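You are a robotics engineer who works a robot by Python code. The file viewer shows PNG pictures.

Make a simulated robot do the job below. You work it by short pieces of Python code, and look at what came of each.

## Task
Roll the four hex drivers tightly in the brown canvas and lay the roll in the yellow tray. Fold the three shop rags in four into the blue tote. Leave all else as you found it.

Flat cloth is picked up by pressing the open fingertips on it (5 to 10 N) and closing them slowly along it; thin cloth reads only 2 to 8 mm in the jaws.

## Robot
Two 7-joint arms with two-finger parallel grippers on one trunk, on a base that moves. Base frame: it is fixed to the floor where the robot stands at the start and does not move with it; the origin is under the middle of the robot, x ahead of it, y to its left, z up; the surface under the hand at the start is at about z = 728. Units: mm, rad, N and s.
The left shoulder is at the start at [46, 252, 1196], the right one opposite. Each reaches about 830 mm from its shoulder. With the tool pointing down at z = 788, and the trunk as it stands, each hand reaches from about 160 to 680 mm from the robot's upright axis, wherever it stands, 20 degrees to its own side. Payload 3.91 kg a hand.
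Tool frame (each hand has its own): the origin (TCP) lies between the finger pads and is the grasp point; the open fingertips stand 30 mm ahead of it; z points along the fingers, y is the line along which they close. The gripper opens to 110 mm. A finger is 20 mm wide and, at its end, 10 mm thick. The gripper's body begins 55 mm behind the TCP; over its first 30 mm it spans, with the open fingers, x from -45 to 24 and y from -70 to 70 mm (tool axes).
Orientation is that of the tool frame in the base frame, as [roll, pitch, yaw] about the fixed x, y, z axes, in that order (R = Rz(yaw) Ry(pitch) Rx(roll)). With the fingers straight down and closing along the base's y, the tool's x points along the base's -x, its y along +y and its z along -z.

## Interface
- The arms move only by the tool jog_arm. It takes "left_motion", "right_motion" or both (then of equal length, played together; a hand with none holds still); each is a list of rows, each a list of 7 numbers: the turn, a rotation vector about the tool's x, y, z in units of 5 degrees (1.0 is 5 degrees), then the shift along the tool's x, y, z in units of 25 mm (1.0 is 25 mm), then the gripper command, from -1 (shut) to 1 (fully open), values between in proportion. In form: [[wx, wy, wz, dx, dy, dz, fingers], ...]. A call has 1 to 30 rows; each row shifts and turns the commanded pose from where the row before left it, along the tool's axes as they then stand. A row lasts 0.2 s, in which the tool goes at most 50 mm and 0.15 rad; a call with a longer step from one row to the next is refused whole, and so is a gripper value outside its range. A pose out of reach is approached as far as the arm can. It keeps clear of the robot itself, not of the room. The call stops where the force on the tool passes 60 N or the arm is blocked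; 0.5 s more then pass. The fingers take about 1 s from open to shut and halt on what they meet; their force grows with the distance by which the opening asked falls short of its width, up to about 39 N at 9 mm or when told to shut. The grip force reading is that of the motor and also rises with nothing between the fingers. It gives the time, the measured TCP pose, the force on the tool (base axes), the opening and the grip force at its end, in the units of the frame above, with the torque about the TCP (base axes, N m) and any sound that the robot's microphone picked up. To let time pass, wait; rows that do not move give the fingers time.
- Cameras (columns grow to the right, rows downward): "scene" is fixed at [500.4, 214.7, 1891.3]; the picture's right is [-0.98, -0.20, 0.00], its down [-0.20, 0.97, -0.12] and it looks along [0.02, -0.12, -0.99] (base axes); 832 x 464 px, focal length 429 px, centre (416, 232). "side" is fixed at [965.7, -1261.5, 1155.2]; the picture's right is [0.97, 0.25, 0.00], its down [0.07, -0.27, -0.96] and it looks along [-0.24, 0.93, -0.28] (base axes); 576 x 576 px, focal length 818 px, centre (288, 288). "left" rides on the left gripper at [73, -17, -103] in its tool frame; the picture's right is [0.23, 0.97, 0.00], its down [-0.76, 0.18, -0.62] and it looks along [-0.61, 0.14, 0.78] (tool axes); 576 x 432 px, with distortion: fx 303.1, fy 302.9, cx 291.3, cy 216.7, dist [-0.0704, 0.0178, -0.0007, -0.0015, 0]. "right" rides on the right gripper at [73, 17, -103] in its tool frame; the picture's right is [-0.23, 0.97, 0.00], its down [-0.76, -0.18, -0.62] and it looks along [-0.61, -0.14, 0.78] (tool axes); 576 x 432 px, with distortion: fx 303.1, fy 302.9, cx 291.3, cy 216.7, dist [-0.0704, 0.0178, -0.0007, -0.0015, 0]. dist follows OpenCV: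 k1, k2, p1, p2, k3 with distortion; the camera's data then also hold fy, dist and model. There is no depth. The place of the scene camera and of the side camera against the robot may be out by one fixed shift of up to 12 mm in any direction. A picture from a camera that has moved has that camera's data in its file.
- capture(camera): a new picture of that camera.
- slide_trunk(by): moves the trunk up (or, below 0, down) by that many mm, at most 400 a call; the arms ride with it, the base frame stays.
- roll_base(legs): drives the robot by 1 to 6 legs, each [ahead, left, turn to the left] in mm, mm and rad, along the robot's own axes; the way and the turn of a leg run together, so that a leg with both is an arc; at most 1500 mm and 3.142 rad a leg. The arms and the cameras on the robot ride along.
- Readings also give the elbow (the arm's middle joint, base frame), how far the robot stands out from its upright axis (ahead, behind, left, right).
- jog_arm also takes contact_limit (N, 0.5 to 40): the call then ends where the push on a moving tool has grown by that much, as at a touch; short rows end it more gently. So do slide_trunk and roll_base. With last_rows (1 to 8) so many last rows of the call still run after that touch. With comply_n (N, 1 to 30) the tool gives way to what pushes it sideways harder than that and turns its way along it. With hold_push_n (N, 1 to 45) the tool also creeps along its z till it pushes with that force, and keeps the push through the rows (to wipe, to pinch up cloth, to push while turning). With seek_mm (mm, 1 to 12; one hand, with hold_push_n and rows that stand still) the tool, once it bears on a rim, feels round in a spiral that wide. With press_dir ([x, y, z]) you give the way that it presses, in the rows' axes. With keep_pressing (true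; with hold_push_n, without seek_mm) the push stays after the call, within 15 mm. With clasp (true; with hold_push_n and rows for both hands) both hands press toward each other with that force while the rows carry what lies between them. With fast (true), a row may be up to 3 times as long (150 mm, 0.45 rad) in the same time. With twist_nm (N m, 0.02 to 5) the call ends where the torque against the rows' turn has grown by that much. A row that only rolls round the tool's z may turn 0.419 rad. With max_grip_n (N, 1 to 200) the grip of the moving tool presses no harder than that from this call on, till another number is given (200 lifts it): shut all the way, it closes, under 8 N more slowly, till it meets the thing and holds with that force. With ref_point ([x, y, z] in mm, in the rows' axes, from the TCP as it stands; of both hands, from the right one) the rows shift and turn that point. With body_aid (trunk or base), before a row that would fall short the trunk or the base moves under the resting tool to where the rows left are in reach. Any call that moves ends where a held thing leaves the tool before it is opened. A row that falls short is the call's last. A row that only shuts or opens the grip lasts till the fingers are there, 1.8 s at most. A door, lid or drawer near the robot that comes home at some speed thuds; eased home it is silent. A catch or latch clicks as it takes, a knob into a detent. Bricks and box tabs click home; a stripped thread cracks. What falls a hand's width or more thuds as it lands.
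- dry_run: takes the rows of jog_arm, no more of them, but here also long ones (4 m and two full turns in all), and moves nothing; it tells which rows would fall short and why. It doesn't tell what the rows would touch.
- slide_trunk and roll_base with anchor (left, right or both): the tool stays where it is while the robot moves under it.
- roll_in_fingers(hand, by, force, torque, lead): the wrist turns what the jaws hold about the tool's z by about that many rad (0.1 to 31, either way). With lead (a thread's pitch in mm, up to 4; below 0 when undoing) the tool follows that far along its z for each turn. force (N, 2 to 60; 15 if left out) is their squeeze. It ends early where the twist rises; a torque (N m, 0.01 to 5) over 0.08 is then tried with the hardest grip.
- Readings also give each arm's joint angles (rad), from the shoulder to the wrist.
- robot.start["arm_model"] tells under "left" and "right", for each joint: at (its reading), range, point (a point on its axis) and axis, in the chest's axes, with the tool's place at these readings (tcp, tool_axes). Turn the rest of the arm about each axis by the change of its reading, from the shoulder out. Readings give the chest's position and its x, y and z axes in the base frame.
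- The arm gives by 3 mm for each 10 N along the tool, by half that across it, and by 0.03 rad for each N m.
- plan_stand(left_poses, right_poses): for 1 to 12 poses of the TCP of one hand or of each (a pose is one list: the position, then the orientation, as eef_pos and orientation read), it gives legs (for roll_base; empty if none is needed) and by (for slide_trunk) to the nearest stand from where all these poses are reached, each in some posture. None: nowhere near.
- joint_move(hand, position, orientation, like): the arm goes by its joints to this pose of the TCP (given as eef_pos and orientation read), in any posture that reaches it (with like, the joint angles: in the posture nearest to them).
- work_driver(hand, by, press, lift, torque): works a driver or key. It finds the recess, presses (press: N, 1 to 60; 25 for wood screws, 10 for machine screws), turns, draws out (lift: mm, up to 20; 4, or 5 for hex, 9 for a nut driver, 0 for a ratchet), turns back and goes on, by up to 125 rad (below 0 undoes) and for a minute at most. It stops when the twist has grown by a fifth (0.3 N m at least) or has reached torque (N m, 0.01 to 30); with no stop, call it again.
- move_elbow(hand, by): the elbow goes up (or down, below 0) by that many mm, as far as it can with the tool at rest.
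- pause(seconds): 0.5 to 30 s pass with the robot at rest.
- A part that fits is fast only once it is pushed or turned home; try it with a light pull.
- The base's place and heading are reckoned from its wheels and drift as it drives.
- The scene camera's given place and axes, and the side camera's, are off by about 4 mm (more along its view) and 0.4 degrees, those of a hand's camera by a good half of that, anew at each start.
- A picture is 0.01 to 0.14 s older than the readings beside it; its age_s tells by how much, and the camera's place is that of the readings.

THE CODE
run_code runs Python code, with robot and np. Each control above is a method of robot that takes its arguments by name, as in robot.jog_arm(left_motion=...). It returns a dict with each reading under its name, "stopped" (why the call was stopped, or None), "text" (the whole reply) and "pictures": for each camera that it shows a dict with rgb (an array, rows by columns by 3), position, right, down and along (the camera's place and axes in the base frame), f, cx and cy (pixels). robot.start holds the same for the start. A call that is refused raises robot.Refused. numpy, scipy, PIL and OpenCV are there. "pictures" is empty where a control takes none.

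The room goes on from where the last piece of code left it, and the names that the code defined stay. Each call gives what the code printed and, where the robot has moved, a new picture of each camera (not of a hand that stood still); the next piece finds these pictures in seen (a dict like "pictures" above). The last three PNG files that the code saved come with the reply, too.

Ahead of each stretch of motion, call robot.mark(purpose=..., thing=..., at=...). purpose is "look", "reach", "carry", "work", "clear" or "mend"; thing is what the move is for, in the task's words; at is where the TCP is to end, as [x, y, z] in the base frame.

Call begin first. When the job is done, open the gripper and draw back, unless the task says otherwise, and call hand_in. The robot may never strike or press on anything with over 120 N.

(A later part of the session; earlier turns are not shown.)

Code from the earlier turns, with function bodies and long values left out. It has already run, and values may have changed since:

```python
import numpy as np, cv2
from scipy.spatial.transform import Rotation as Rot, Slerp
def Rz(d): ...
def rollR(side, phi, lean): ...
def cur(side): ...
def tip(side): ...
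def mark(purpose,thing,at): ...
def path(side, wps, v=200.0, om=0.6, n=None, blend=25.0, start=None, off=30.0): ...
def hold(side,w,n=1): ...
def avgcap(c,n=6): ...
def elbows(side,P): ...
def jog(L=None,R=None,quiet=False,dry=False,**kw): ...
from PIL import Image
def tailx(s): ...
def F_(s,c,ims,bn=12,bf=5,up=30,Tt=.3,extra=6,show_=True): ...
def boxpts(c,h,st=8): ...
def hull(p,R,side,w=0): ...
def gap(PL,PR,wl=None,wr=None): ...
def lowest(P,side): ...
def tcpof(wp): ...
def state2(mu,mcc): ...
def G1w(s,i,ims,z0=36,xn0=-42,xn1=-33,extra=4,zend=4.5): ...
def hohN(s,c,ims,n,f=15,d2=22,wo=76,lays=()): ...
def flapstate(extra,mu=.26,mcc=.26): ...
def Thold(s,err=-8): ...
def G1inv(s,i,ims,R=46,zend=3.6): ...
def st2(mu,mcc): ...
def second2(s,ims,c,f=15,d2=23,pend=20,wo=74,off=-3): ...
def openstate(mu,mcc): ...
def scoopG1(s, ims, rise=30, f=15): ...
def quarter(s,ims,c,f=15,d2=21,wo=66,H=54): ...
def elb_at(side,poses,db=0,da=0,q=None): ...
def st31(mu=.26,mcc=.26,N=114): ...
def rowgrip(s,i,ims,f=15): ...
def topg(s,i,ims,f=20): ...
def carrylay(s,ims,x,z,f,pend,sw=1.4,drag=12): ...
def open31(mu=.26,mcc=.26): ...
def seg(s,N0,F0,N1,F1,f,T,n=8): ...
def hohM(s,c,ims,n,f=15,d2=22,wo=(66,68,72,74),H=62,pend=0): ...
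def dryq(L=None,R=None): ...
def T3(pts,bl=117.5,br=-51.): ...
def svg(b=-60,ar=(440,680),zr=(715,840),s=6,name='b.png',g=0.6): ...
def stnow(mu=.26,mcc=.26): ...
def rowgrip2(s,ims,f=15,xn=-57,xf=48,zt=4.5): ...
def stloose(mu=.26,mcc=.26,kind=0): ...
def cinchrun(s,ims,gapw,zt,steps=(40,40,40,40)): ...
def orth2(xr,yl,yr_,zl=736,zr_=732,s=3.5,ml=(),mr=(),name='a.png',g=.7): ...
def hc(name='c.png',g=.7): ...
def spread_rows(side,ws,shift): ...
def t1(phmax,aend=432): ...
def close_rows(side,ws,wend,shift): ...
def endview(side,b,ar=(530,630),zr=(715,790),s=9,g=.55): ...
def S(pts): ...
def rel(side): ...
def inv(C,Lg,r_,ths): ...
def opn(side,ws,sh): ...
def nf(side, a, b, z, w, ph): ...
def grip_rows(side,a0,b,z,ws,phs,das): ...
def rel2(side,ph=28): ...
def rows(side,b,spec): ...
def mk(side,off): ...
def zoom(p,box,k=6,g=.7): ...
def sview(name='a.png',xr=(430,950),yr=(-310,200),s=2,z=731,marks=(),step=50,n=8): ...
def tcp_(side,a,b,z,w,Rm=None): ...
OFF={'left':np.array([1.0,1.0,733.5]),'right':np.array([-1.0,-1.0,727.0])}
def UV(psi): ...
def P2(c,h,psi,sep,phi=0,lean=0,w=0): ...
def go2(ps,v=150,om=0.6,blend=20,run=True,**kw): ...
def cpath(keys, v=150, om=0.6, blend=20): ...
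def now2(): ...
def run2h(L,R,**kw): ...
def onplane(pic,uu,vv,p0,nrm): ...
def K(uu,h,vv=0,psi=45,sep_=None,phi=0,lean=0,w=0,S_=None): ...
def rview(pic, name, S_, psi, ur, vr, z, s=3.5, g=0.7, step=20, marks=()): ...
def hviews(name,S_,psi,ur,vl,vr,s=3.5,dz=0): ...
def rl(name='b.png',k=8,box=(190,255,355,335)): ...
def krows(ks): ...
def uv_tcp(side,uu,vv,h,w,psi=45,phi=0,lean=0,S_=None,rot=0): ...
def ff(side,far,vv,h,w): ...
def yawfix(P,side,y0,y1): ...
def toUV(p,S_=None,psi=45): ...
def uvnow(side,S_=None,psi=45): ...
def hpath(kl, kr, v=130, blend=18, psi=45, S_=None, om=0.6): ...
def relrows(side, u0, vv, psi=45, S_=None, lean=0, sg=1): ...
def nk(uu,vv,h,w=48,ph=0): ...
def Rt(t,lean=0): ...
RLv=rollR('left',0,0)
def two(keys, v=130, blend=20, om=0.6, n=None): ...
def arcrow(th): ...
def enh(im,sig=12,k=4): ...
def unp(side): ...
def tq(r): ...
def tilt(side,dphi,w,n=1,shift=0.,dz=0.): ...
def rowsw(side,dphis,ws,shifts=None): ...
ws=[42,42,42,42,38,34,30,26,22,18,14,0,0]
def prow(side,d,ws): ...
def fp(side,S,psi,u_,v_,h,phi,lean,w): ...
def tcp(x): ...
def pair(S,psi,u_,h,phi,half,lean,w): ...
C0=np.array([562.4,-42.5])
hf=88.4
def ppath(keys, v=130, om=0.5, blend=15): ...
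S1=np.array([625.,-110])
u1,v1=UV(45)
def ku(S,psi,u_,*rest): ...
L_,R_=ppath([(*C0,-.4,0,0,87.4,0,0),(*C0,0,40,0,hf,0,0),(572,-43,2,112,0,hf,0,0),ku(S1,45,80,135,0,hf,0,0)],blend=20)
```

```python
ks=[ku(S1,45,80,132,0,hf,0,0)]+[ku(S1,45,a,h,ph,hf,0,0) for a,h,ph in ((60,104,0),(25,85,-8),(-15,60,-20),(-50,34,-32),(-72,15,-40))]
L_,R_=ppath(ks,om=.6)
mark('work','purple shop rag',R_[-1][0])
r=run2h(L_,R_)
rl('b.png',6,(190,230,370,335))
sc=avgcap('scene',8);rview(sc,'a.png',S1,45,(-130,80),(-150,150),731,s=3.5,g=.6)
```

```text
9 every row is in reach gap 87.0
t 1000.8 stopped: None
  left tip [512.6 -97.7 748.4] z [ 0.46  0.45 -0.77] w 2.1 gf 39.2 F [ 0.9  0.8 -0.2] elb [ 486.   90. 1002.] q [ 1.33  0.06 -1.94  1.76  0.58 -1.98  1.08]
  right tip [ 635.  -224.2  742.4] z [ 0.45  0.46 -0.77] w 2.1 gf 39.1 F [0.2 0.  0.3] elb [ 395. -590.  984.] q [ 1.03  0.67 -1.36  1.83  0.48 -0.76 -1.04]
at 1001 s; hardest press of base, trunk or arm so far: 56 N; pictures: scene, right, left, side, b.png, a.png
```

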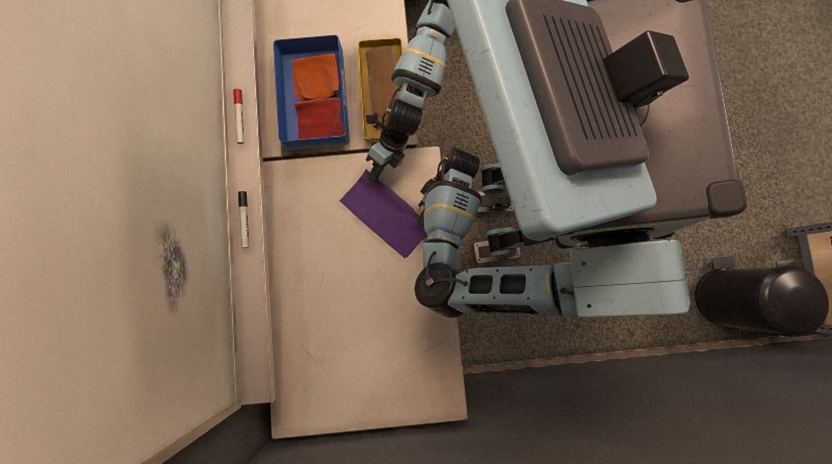

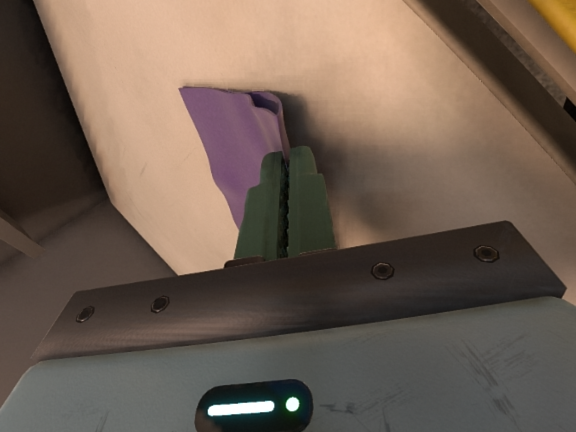

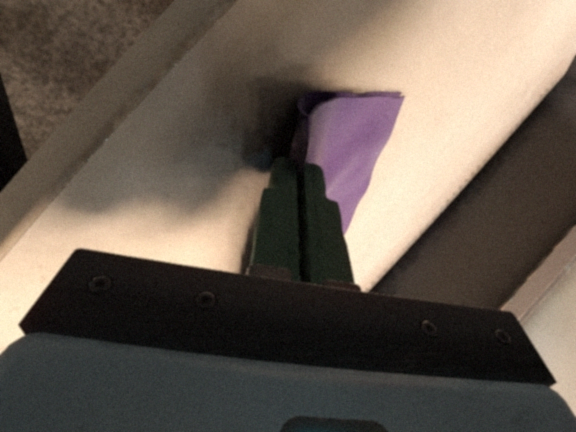

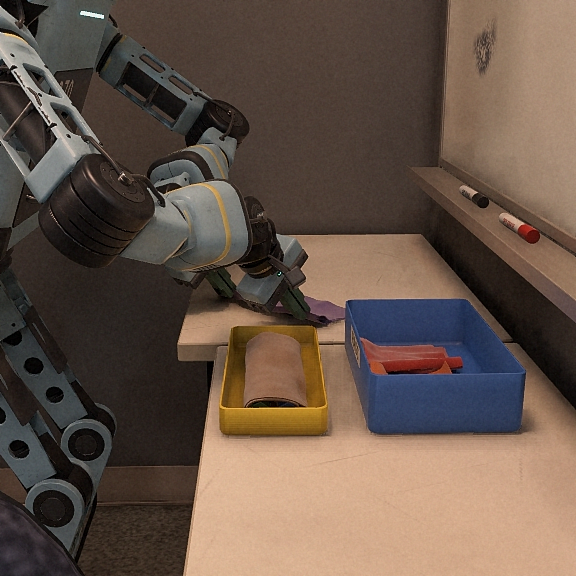

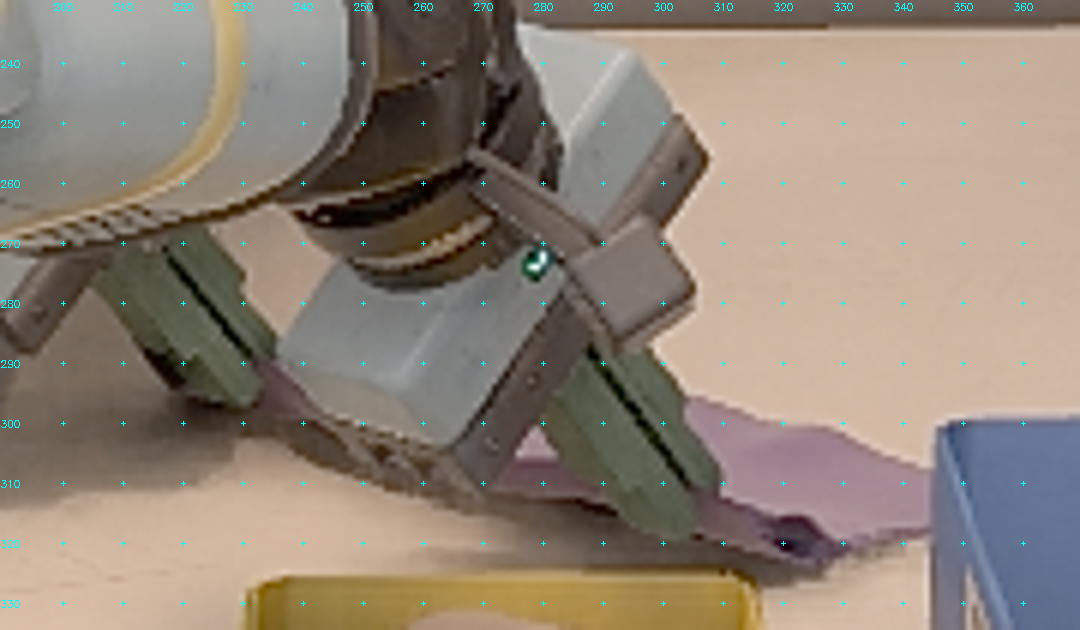

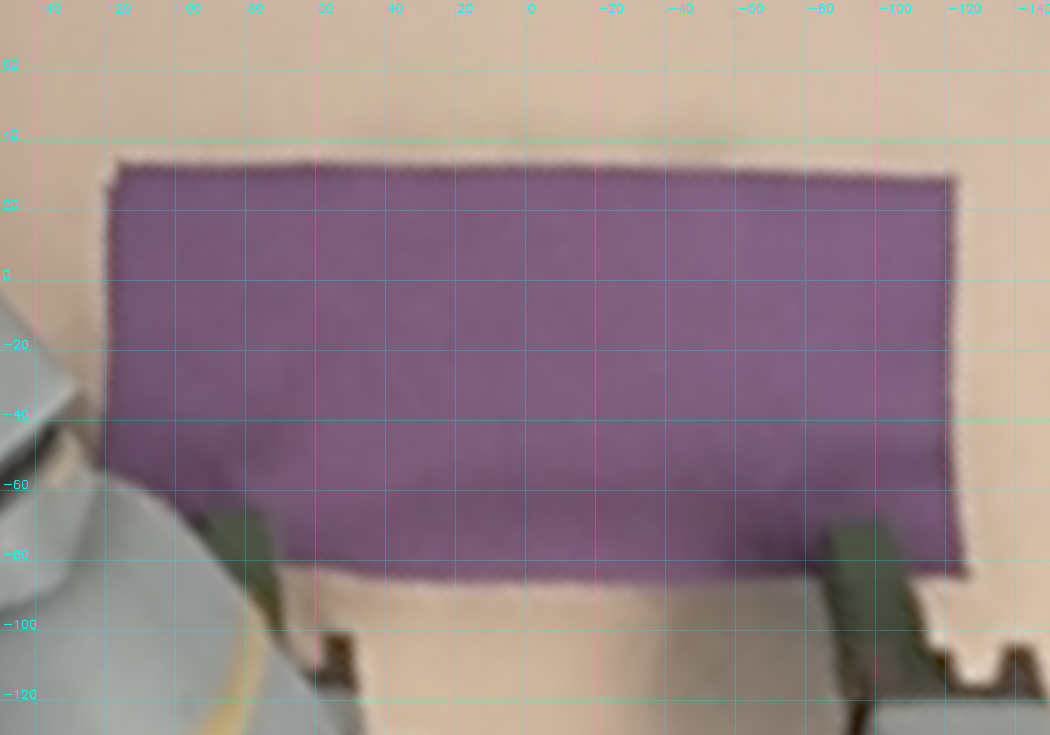

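```python
k=lambda a,h,w:[tcp(x) for x in pair(S1,45,a,h,-40,hf,0,w)]
rows=[k(-73,15,10),k(-73,17,20),k(-73,17,20)]
mark('clear','purple shop rag',k(-95,30,20)[1][0])
r=jog([x[0] for x in rows],[x[1] for x in rows],quiet=True)
C2=S1-28*u1-1*v1
ks=[ku(S1,45,-73,17,-40,hf,0,20),ku(S1,45,-95,30,-40,hf,0,20),ku(S1,40,-72,80,-20,hf,0,26),(*C2,0,80,0,72,3,50),(*C2,-45,40,0,44,6,56),(*C2,-45.5,20,0,41,6,56)]
L_,R_=ppath(ks,v=170,om=.65)
print(elbows('left',L_)[:,1].round())
mark('reach','purple shop rag',R_[-1][0])
r=run2h(L_,R_)
hviews('a.png',C2,-45.5,(-135,135),(-20,80),(-80,20),s=3.5,dz=1)
```

```text
[ 74.  91. 126. 159. 185. 206. 223. 233. 239. 238. 233. 225. 216. 207. 197. 187. 177. 171.]
18 every row is in reach gap 15.0
t 1005.9 stopped: None
  left tip [ 635.9 -100.7  754.2] z [-0.07 -0.07 -1.  ] w 54.1 gf 0.1 F [0.6 0.7 0.4] elb [ 528.  165. 1105.] q [ 1.66  0.28 -1.9   1.42  1.47 -1.11 -1.19]
  right tip [ 576.2 -159.6  747.7] z [ 0.08  0.07 -0.99] w 55.1 gf 0.0 F [-0.3  0.7  0.7] elb [ 425. -453.  943.] q [ 1.    0.23 -1.17  1.67  0.65 -1.62  0.4 ]
at 1006 s; hardest press of base, trunk or arm so far: 56 N; pictures: scene, right, left, side, a.png
```

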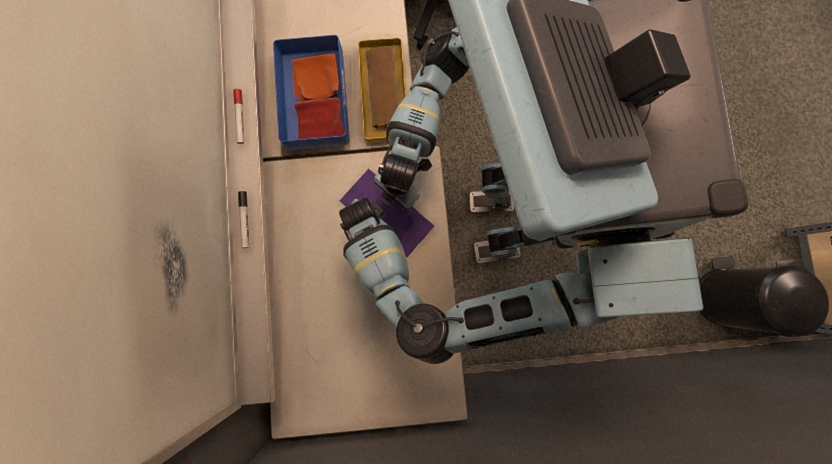

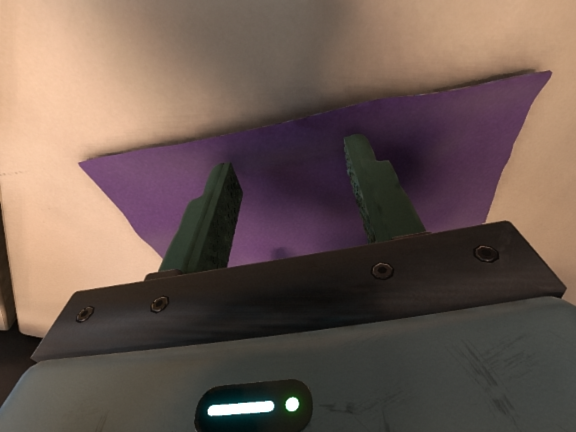

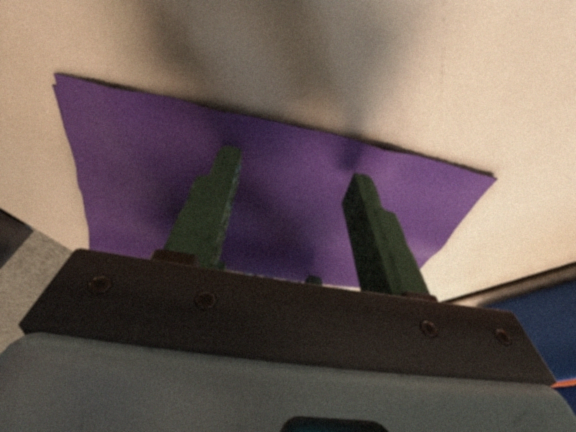

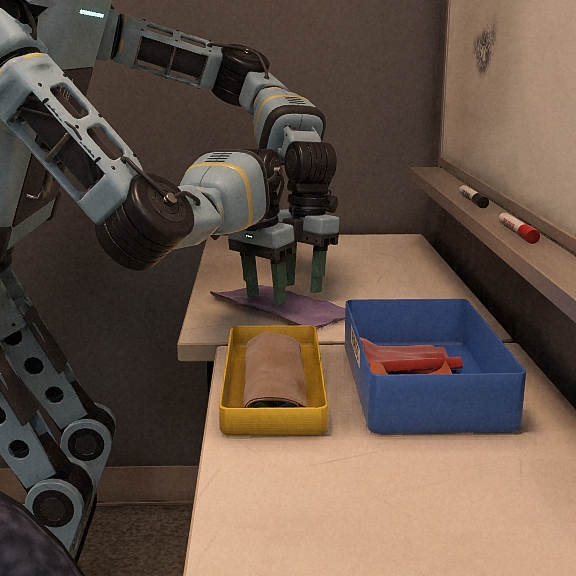

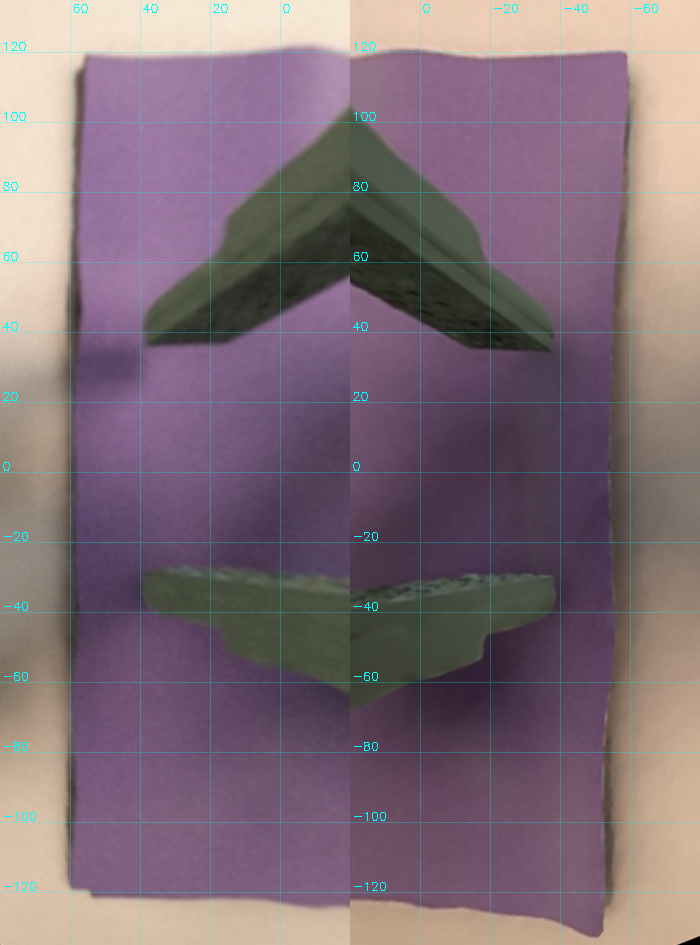

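```python
C2b=C2-1*UV(-45.5)[0]+0.5*UV(-45.5)[1]
k=lambda h,w:[tcp(x) for x in pair(C2b,-45.5,0,h,0,41,6,w)]
rows=[k(12,56),k(6,56)]
r=jog([x[0] for x in rows],[x[1] for x in rows],quiet=True)
ws=[56,56,56,56,52,48,44,40,36,32,28,24,20,16,12,0,0]
r=jog(prow('left',(0,0,0),ws),prow('right',(0,0,0),ws),hold_push_n=9,max_grip_n=200)
Image.fromarray(np.hstack([zoom(avgcap('left',6),(60,40,500,280),2,.5),zoom(avgcap('right',6),(80,40,520,280),2,.5)])).save('a.png')
rl('b.png',7,(200,260,355,335))
```

```text
t 1022.0 stopped: None
  left tip [ 635.9 -101.5  734.3] z [-0.07 -0.08 -0.99] w 5.2 gf 8.1 F [0.9 0.2 8.4] elb [ 523.  161. 1089.] q [ 1.61  0.27 -1.88  1.36  1.44 -1.08 -1.22]
  right tip [ 575.8 -157.9  728. ] z [ 0.07  0.07 -0.99] w 4.7 gf 6.3 F [-1.3 -0.1 10.9] elb [ 420. -448.  938.] q [ 0.98  0.22 -1.18  1.61  0.63 -1.58  0.38]
at 1022 s; hardest press of base, trunk or arm so far: 56 N; pictures: scene, right, left, side, a.png, b.png
```

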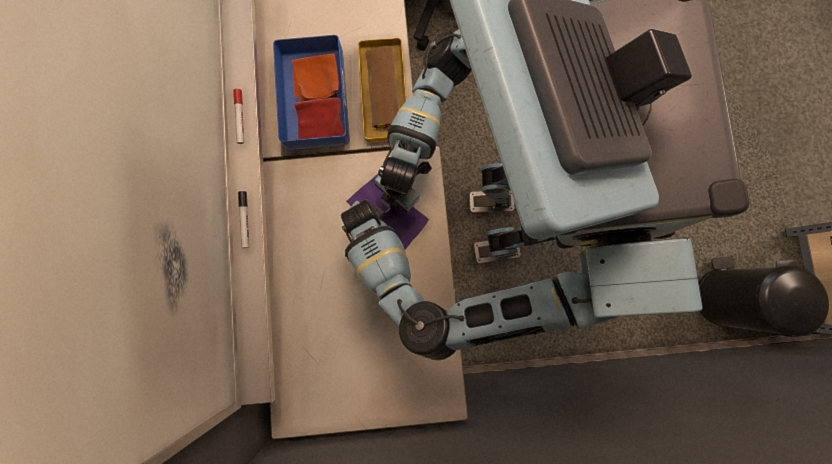

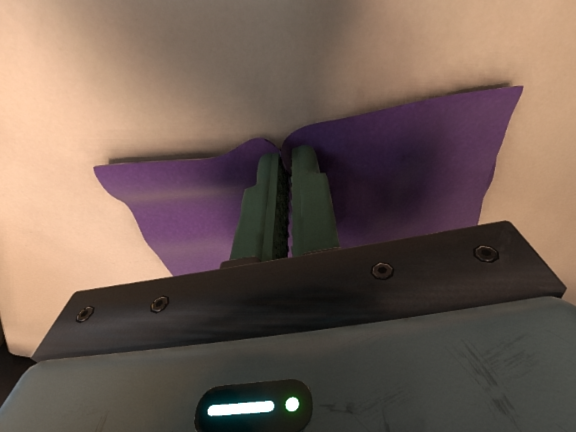

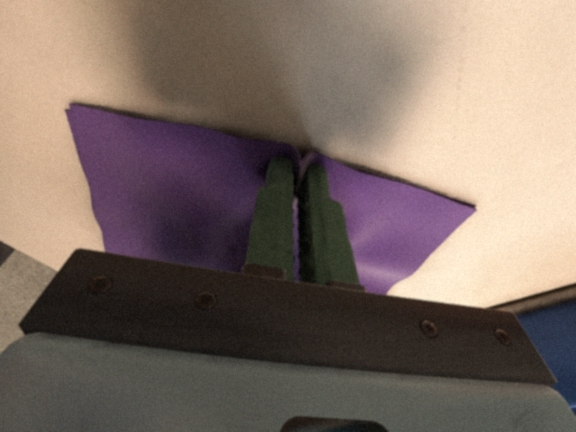

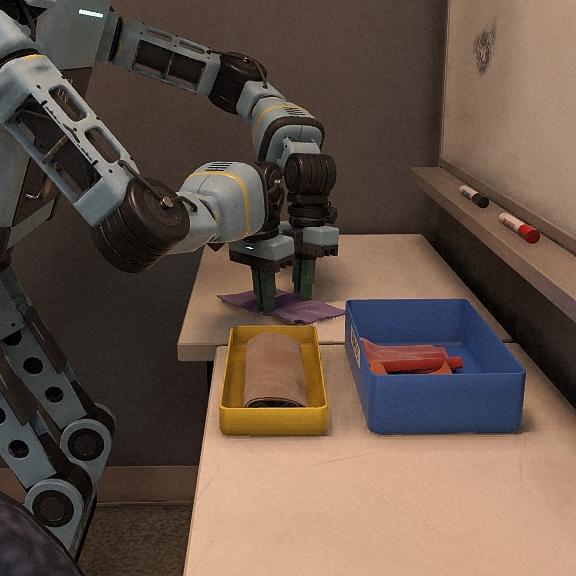

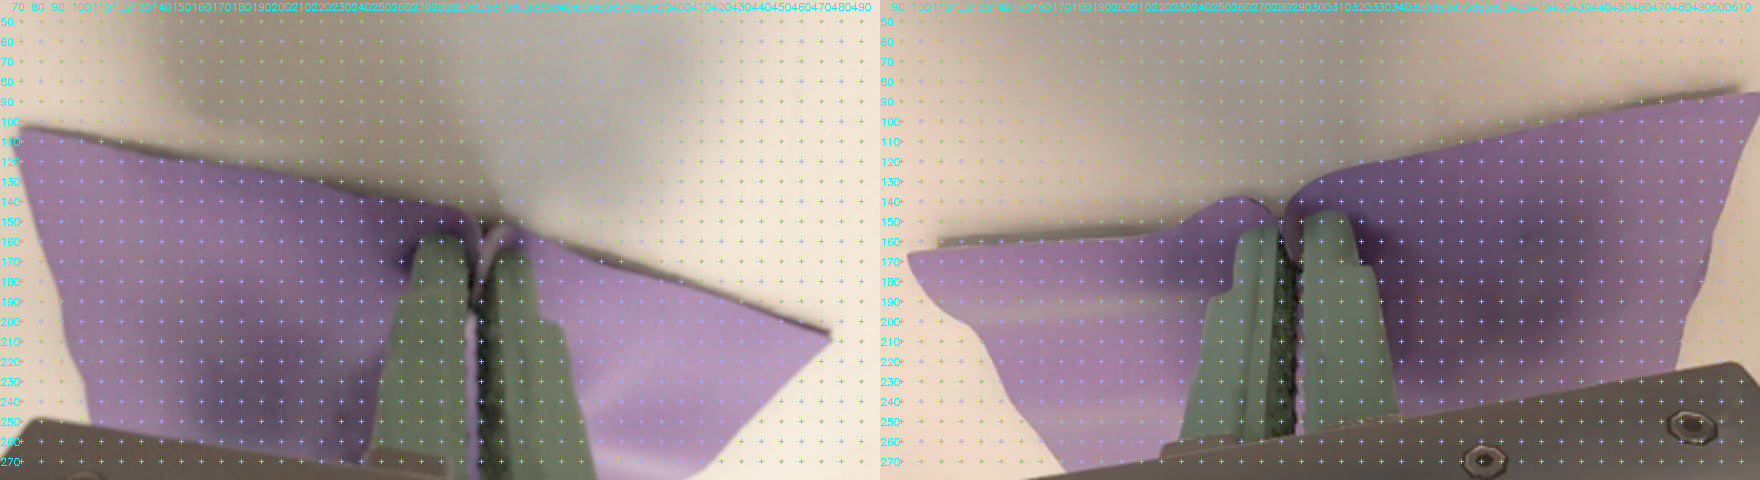

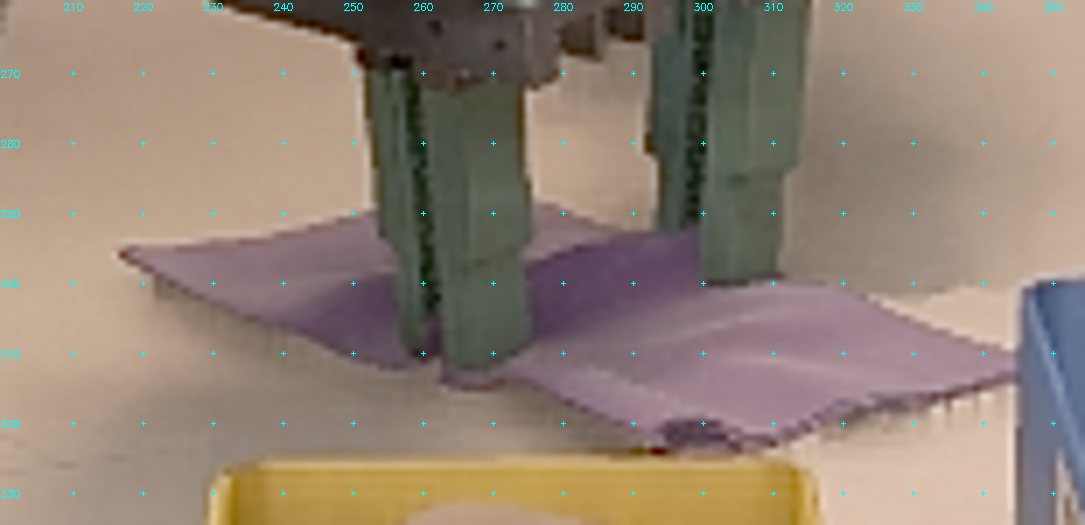

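```python
ks=[(*C2b,-45.5,1,0,41,6,0),(*C2b,-45.5,45,0,41.3,6,0),(C2b[0]+6,C2b[1],-43,110,0,41.3,6,0),(670,-130,0,130,0,41.3,6,0)]
L_,R_=ppath(ks,blend=20)
L_=hold('left',0,2)+L_;R_=hold('right',0,2)+R_
mark('work','purple shop rag',R_[-1][0])
r=run2h(L_,R_)
rl('b.png',6,(250,190,400,330))
```

```text
15 every row is in reach gap 12.0
t 1025.4 stopped: None
  left tip [671.5 -87.2 859.2] z [-0.01 -0.1  -0.99] w 5.2 gf 8.3 F [ 0.6  0.3 -0.4] elb [ 530.  198. 1155.] q [ 1.8   0.39 -1.77  1.53  1.52 -1.24 -0.42]
  right tip [ 668.7 -172.9  852.7] z [-0.    0.1  -0.99] w 4.4 gf 4.5 F [-0.3  0.4  0.4] elb [ 497. -447. 1025.] q [ 1.33  0.21 -1.11  1.46  1.01 -1.69 -0.52]
at 1026 s; hardest press of base, trunk or arm so far: 56 N; pictures: scene, right, left, side, b.png
```

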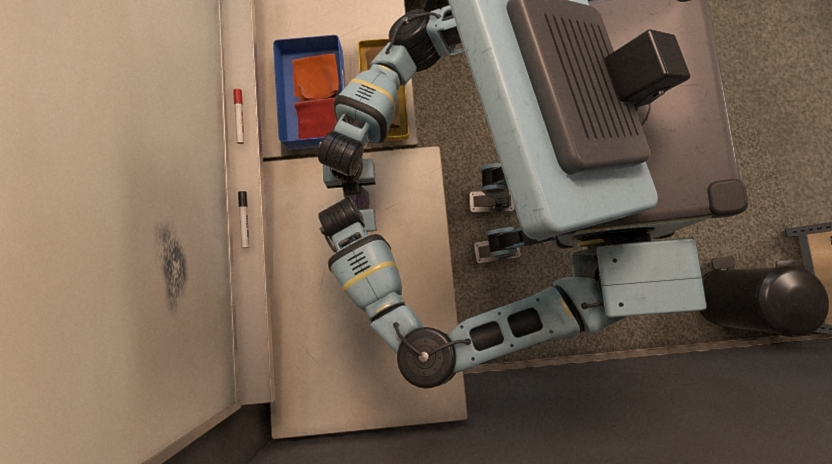

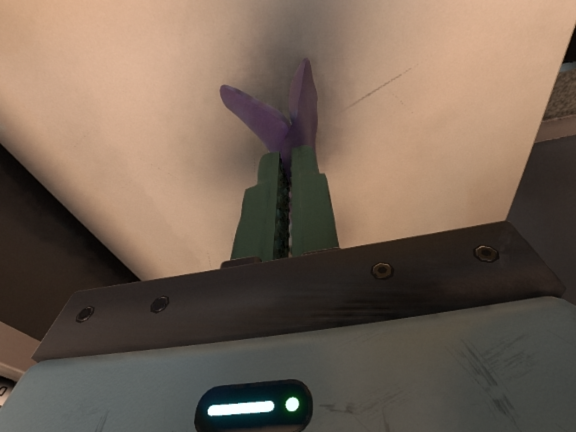

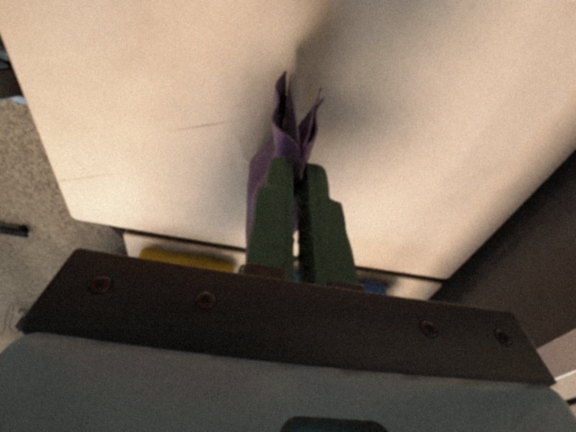

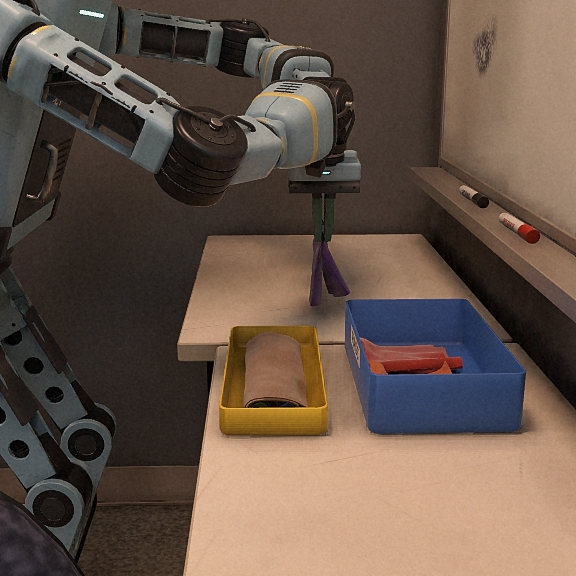

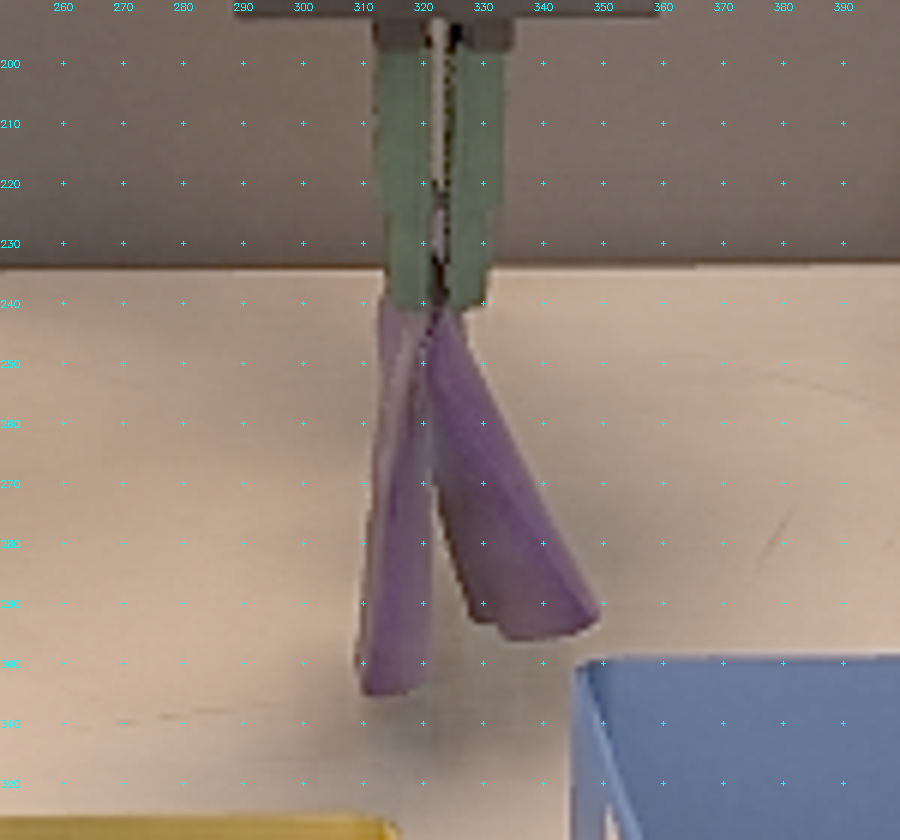

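```python
ks=[(670,-130,0,126,0,41.3,6,0)]+[(a,-130,0,h,ph,41.3,6,0) for a,h,ph in ((655,98,-3),(622,80,-10),(585,55,-16),(555,30,-20),(538,14,-20))]
L_,R_=ppath(ks,v=120,om=.6)
mark('work','purple shop rag',R_[-1][0])
r=run2h(L_,R_)
rl('b.png',7,(200,250,350,330))
sc=sview('a.png',xr=(480,720),yr=(-250,0),s=4,step=20)
```

```text
9 every row is in reach gap 14.0
t 1028.0 stopped: None
  left tip [538.7 -87.6 747.4] z [ 0.34 -0.1  -0.94] w 4.9 gf 7.2 F [0.4 0.5 0.5] elb [ 503.  215. 1078.] q [ 1.57  0.44 -2.04  2.04  0.58 -1.21  0.35]
  right tip [ 537.2 -172.5  740.4] z [ 0.35  0.1  -0.93] w 4.4 gf 4.7 F [0.1 0.3 1. ] elb [ 412. -499.  945.] q [ 1.    0.37 -1.43  1.94  0.35 -1.51 -0.12]
at 1028 s; hardest press of base, trunk or arm so far: 56 N; pictures: scene, right, left, side, b.png, a.png
```

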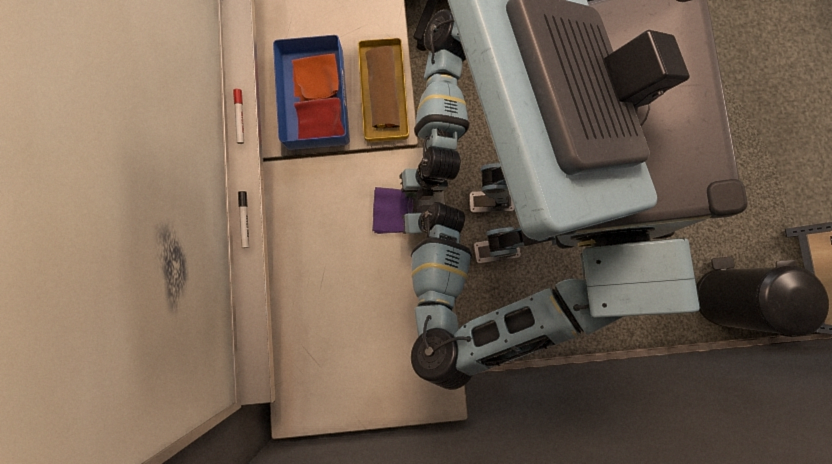

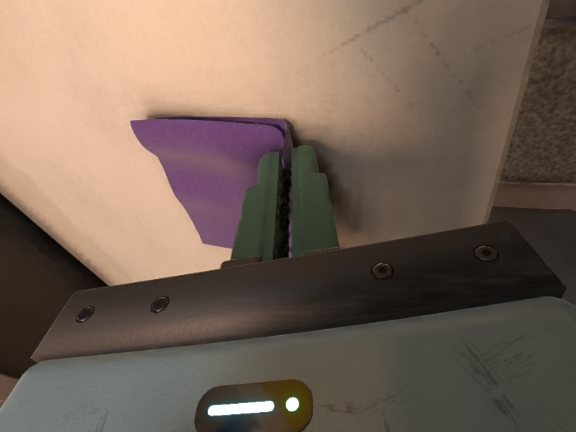

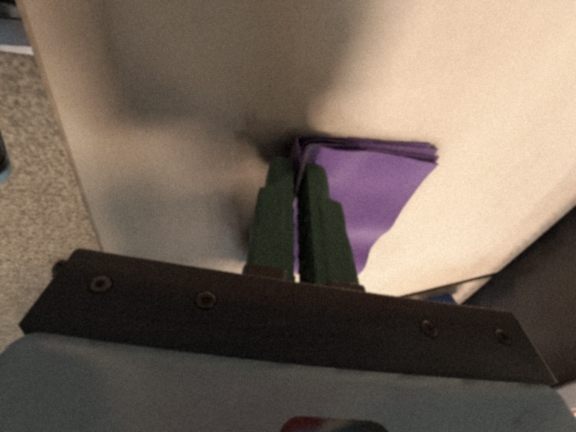

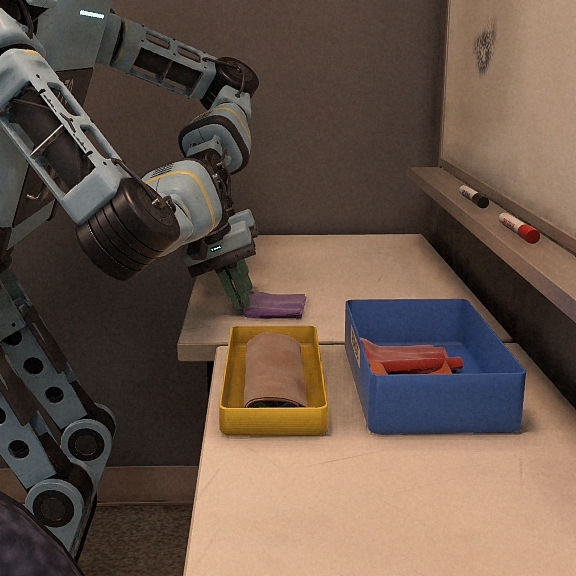

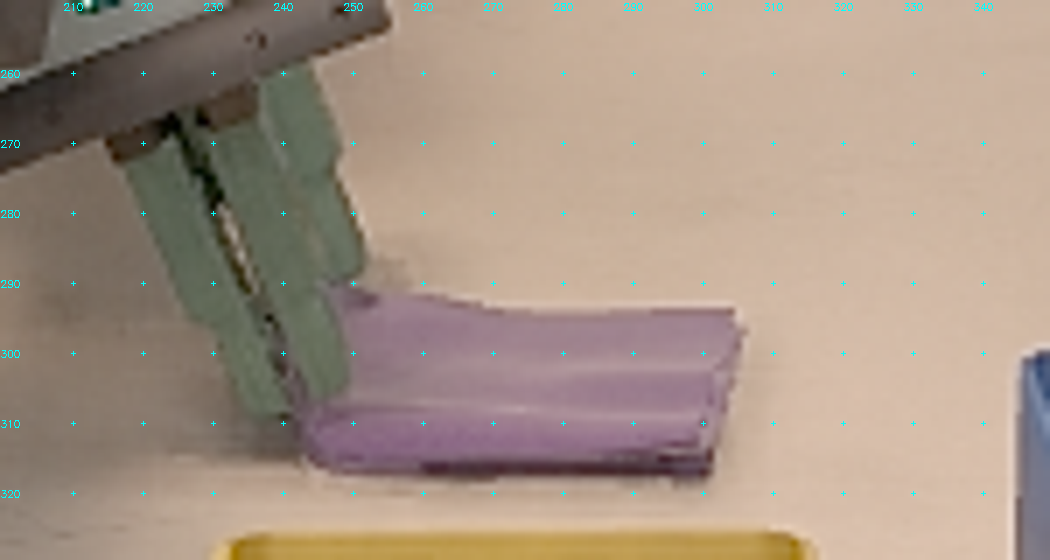

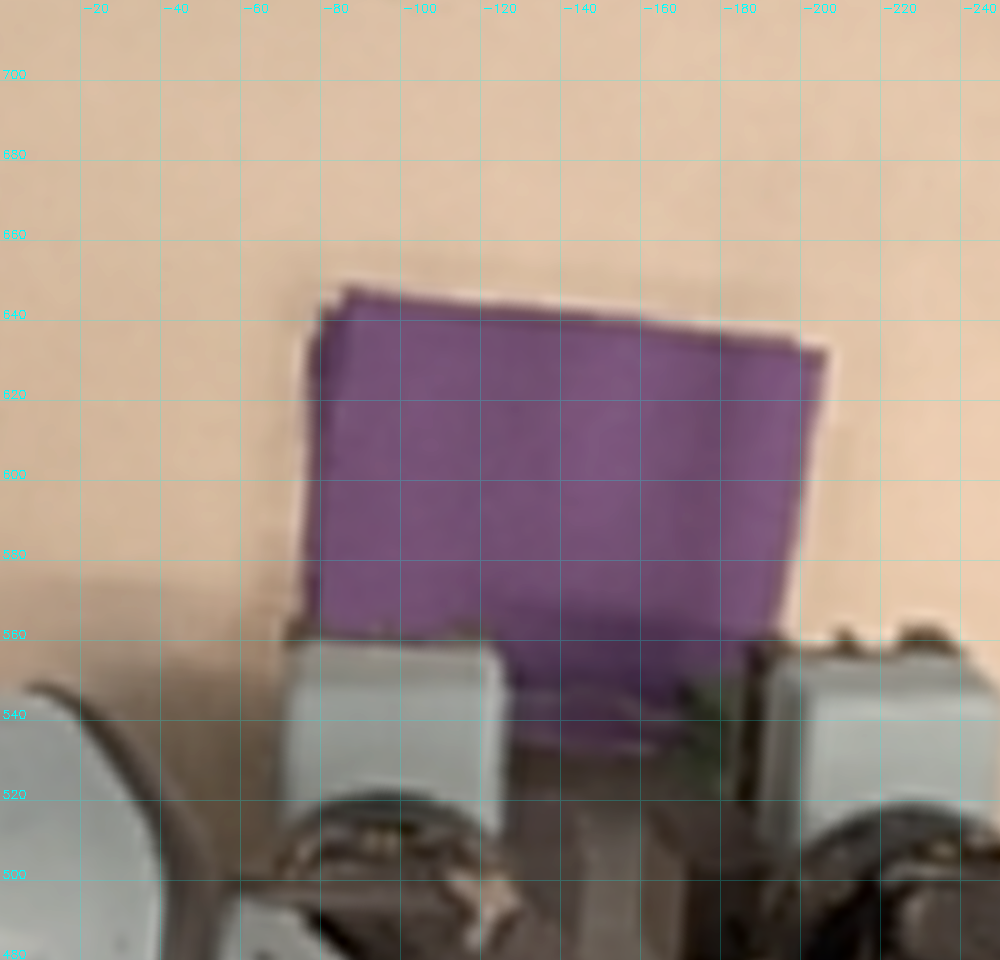

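```python
p=tip('left');Rl=cur('left')[1]
mark('clear','purple shop rag',(560,90,910))
L_=[(p-30*Rl[:,2],Rl,w) for w in (14,22,22)]
r=jog(L_,quiet=True)
L_=path('left',[(p-38*Rl[:,2],Rl,22),((530,-30,830),rollR('left',-12,4),50),((560,90,880),RLv,80)],v=170,blend=15)
r=jog(L_)
Image.fromarray(zoom(avgcap('right',6),(110,90,400,280),3,.5)).save('a.png')
sc=sview('c.png',xr=(480,720),yr=(-250,0),s=3,step=20)
```

```text
t 1031.2 stopped: None
  left tip [559.5  89.6 880.8] z [ 0. -0. -1.] w 80.3 gf 0.1 F [ 0.4  0.9 -0.3] elb [ 431.  353. 1199.] q [ 1.98  0.95 -1.97  2.15  1.4  -1.26 -0.35]
at 1031 s; hardest press of base, trunk or arm so far: 56 N; pictures: scene, left, side, a.png, c.png
```

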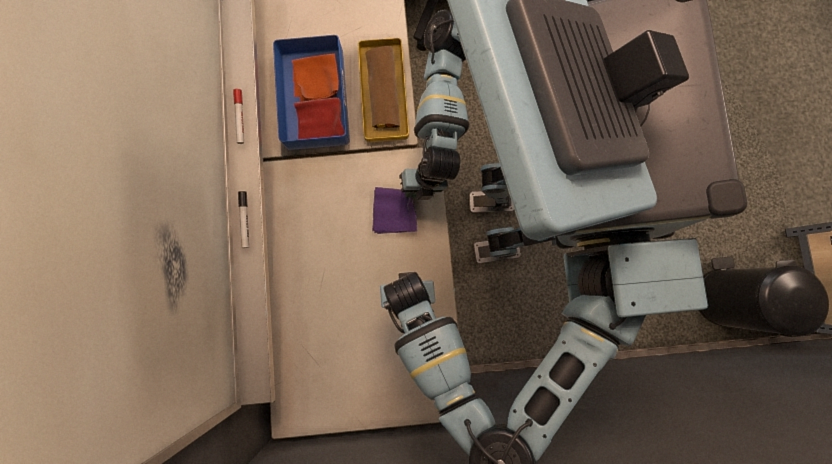

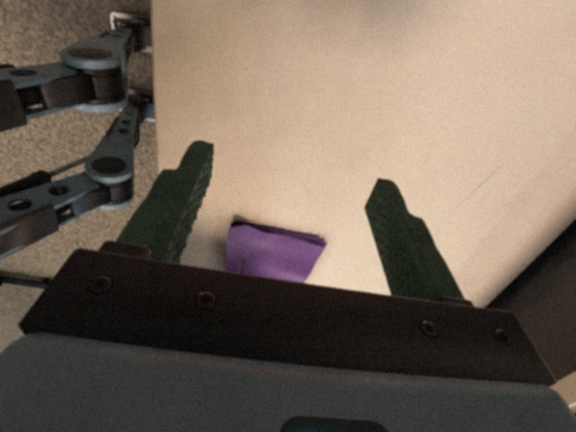

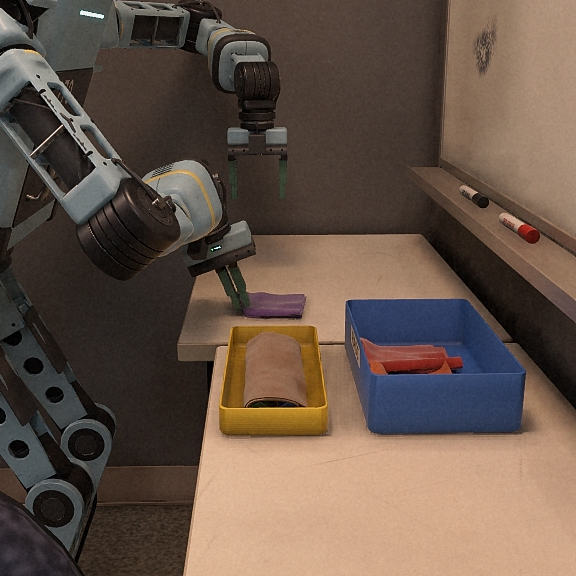

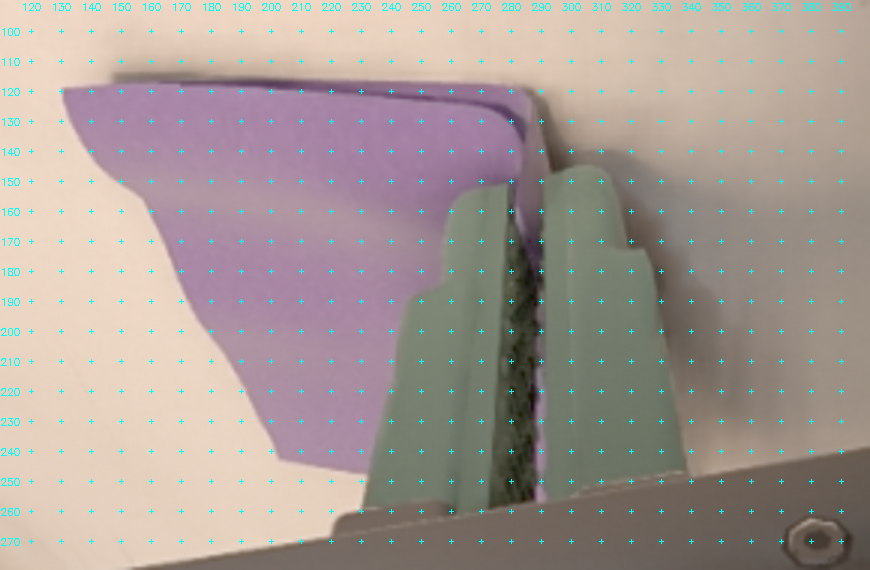

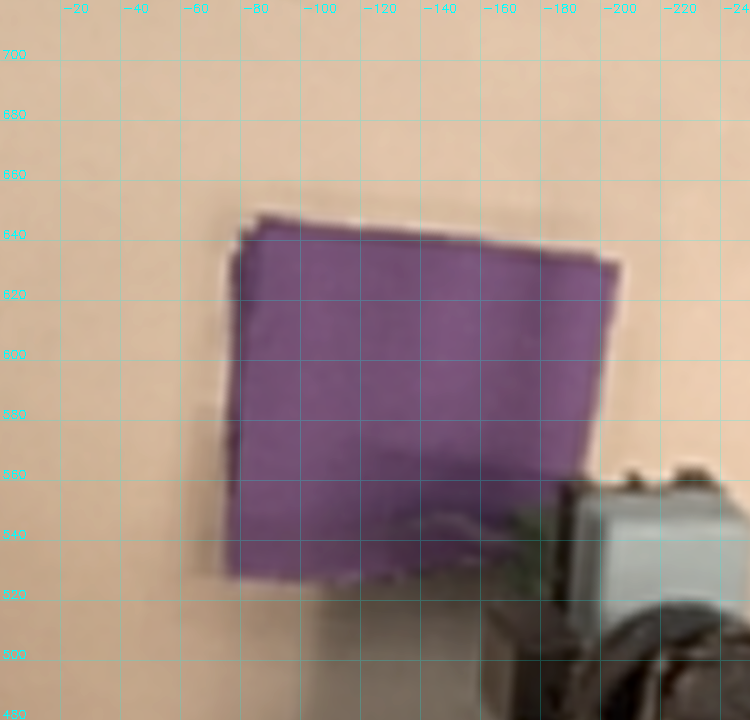

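```python
mark('reach','purple shop rag',(527,-134,768))
p=tip('right');Rr=cur('right')[1];Rc=rollR('right',-20,0)
R_=[(p-30*Rr[:,2],Rr,w) for w in (16,28,28)]
R_+=[tcp_('right',536.5,b,740,28,rollR('right',-20,l)) for b,l in ((-166,5),(-154,3),(-142,1),(-134,0))]
r=jog(None,R_)
Image.fromarray(zoom(avgcap('right',6),(80,20,400,280),3,.5)).save('a.png')
rl('b.png',8,(210,260,340,330))
```

```text
t 1033.4 stopped: None
  right tip [ 536.3 -133.6  739.6] z [ 0.34  0.   -0.94] w 28.3 gf 0.1 F [ 0.1 -0.   0.7] elb [ 423. -441.  938.] q [ 1.02  0.2  -1.45  1.81  0.34 -1.64 -0.09]
at 1033 s; hardest press of base, trunk or arm so far: 56 N; pictures: scene, right, side, a.png, b.png
```

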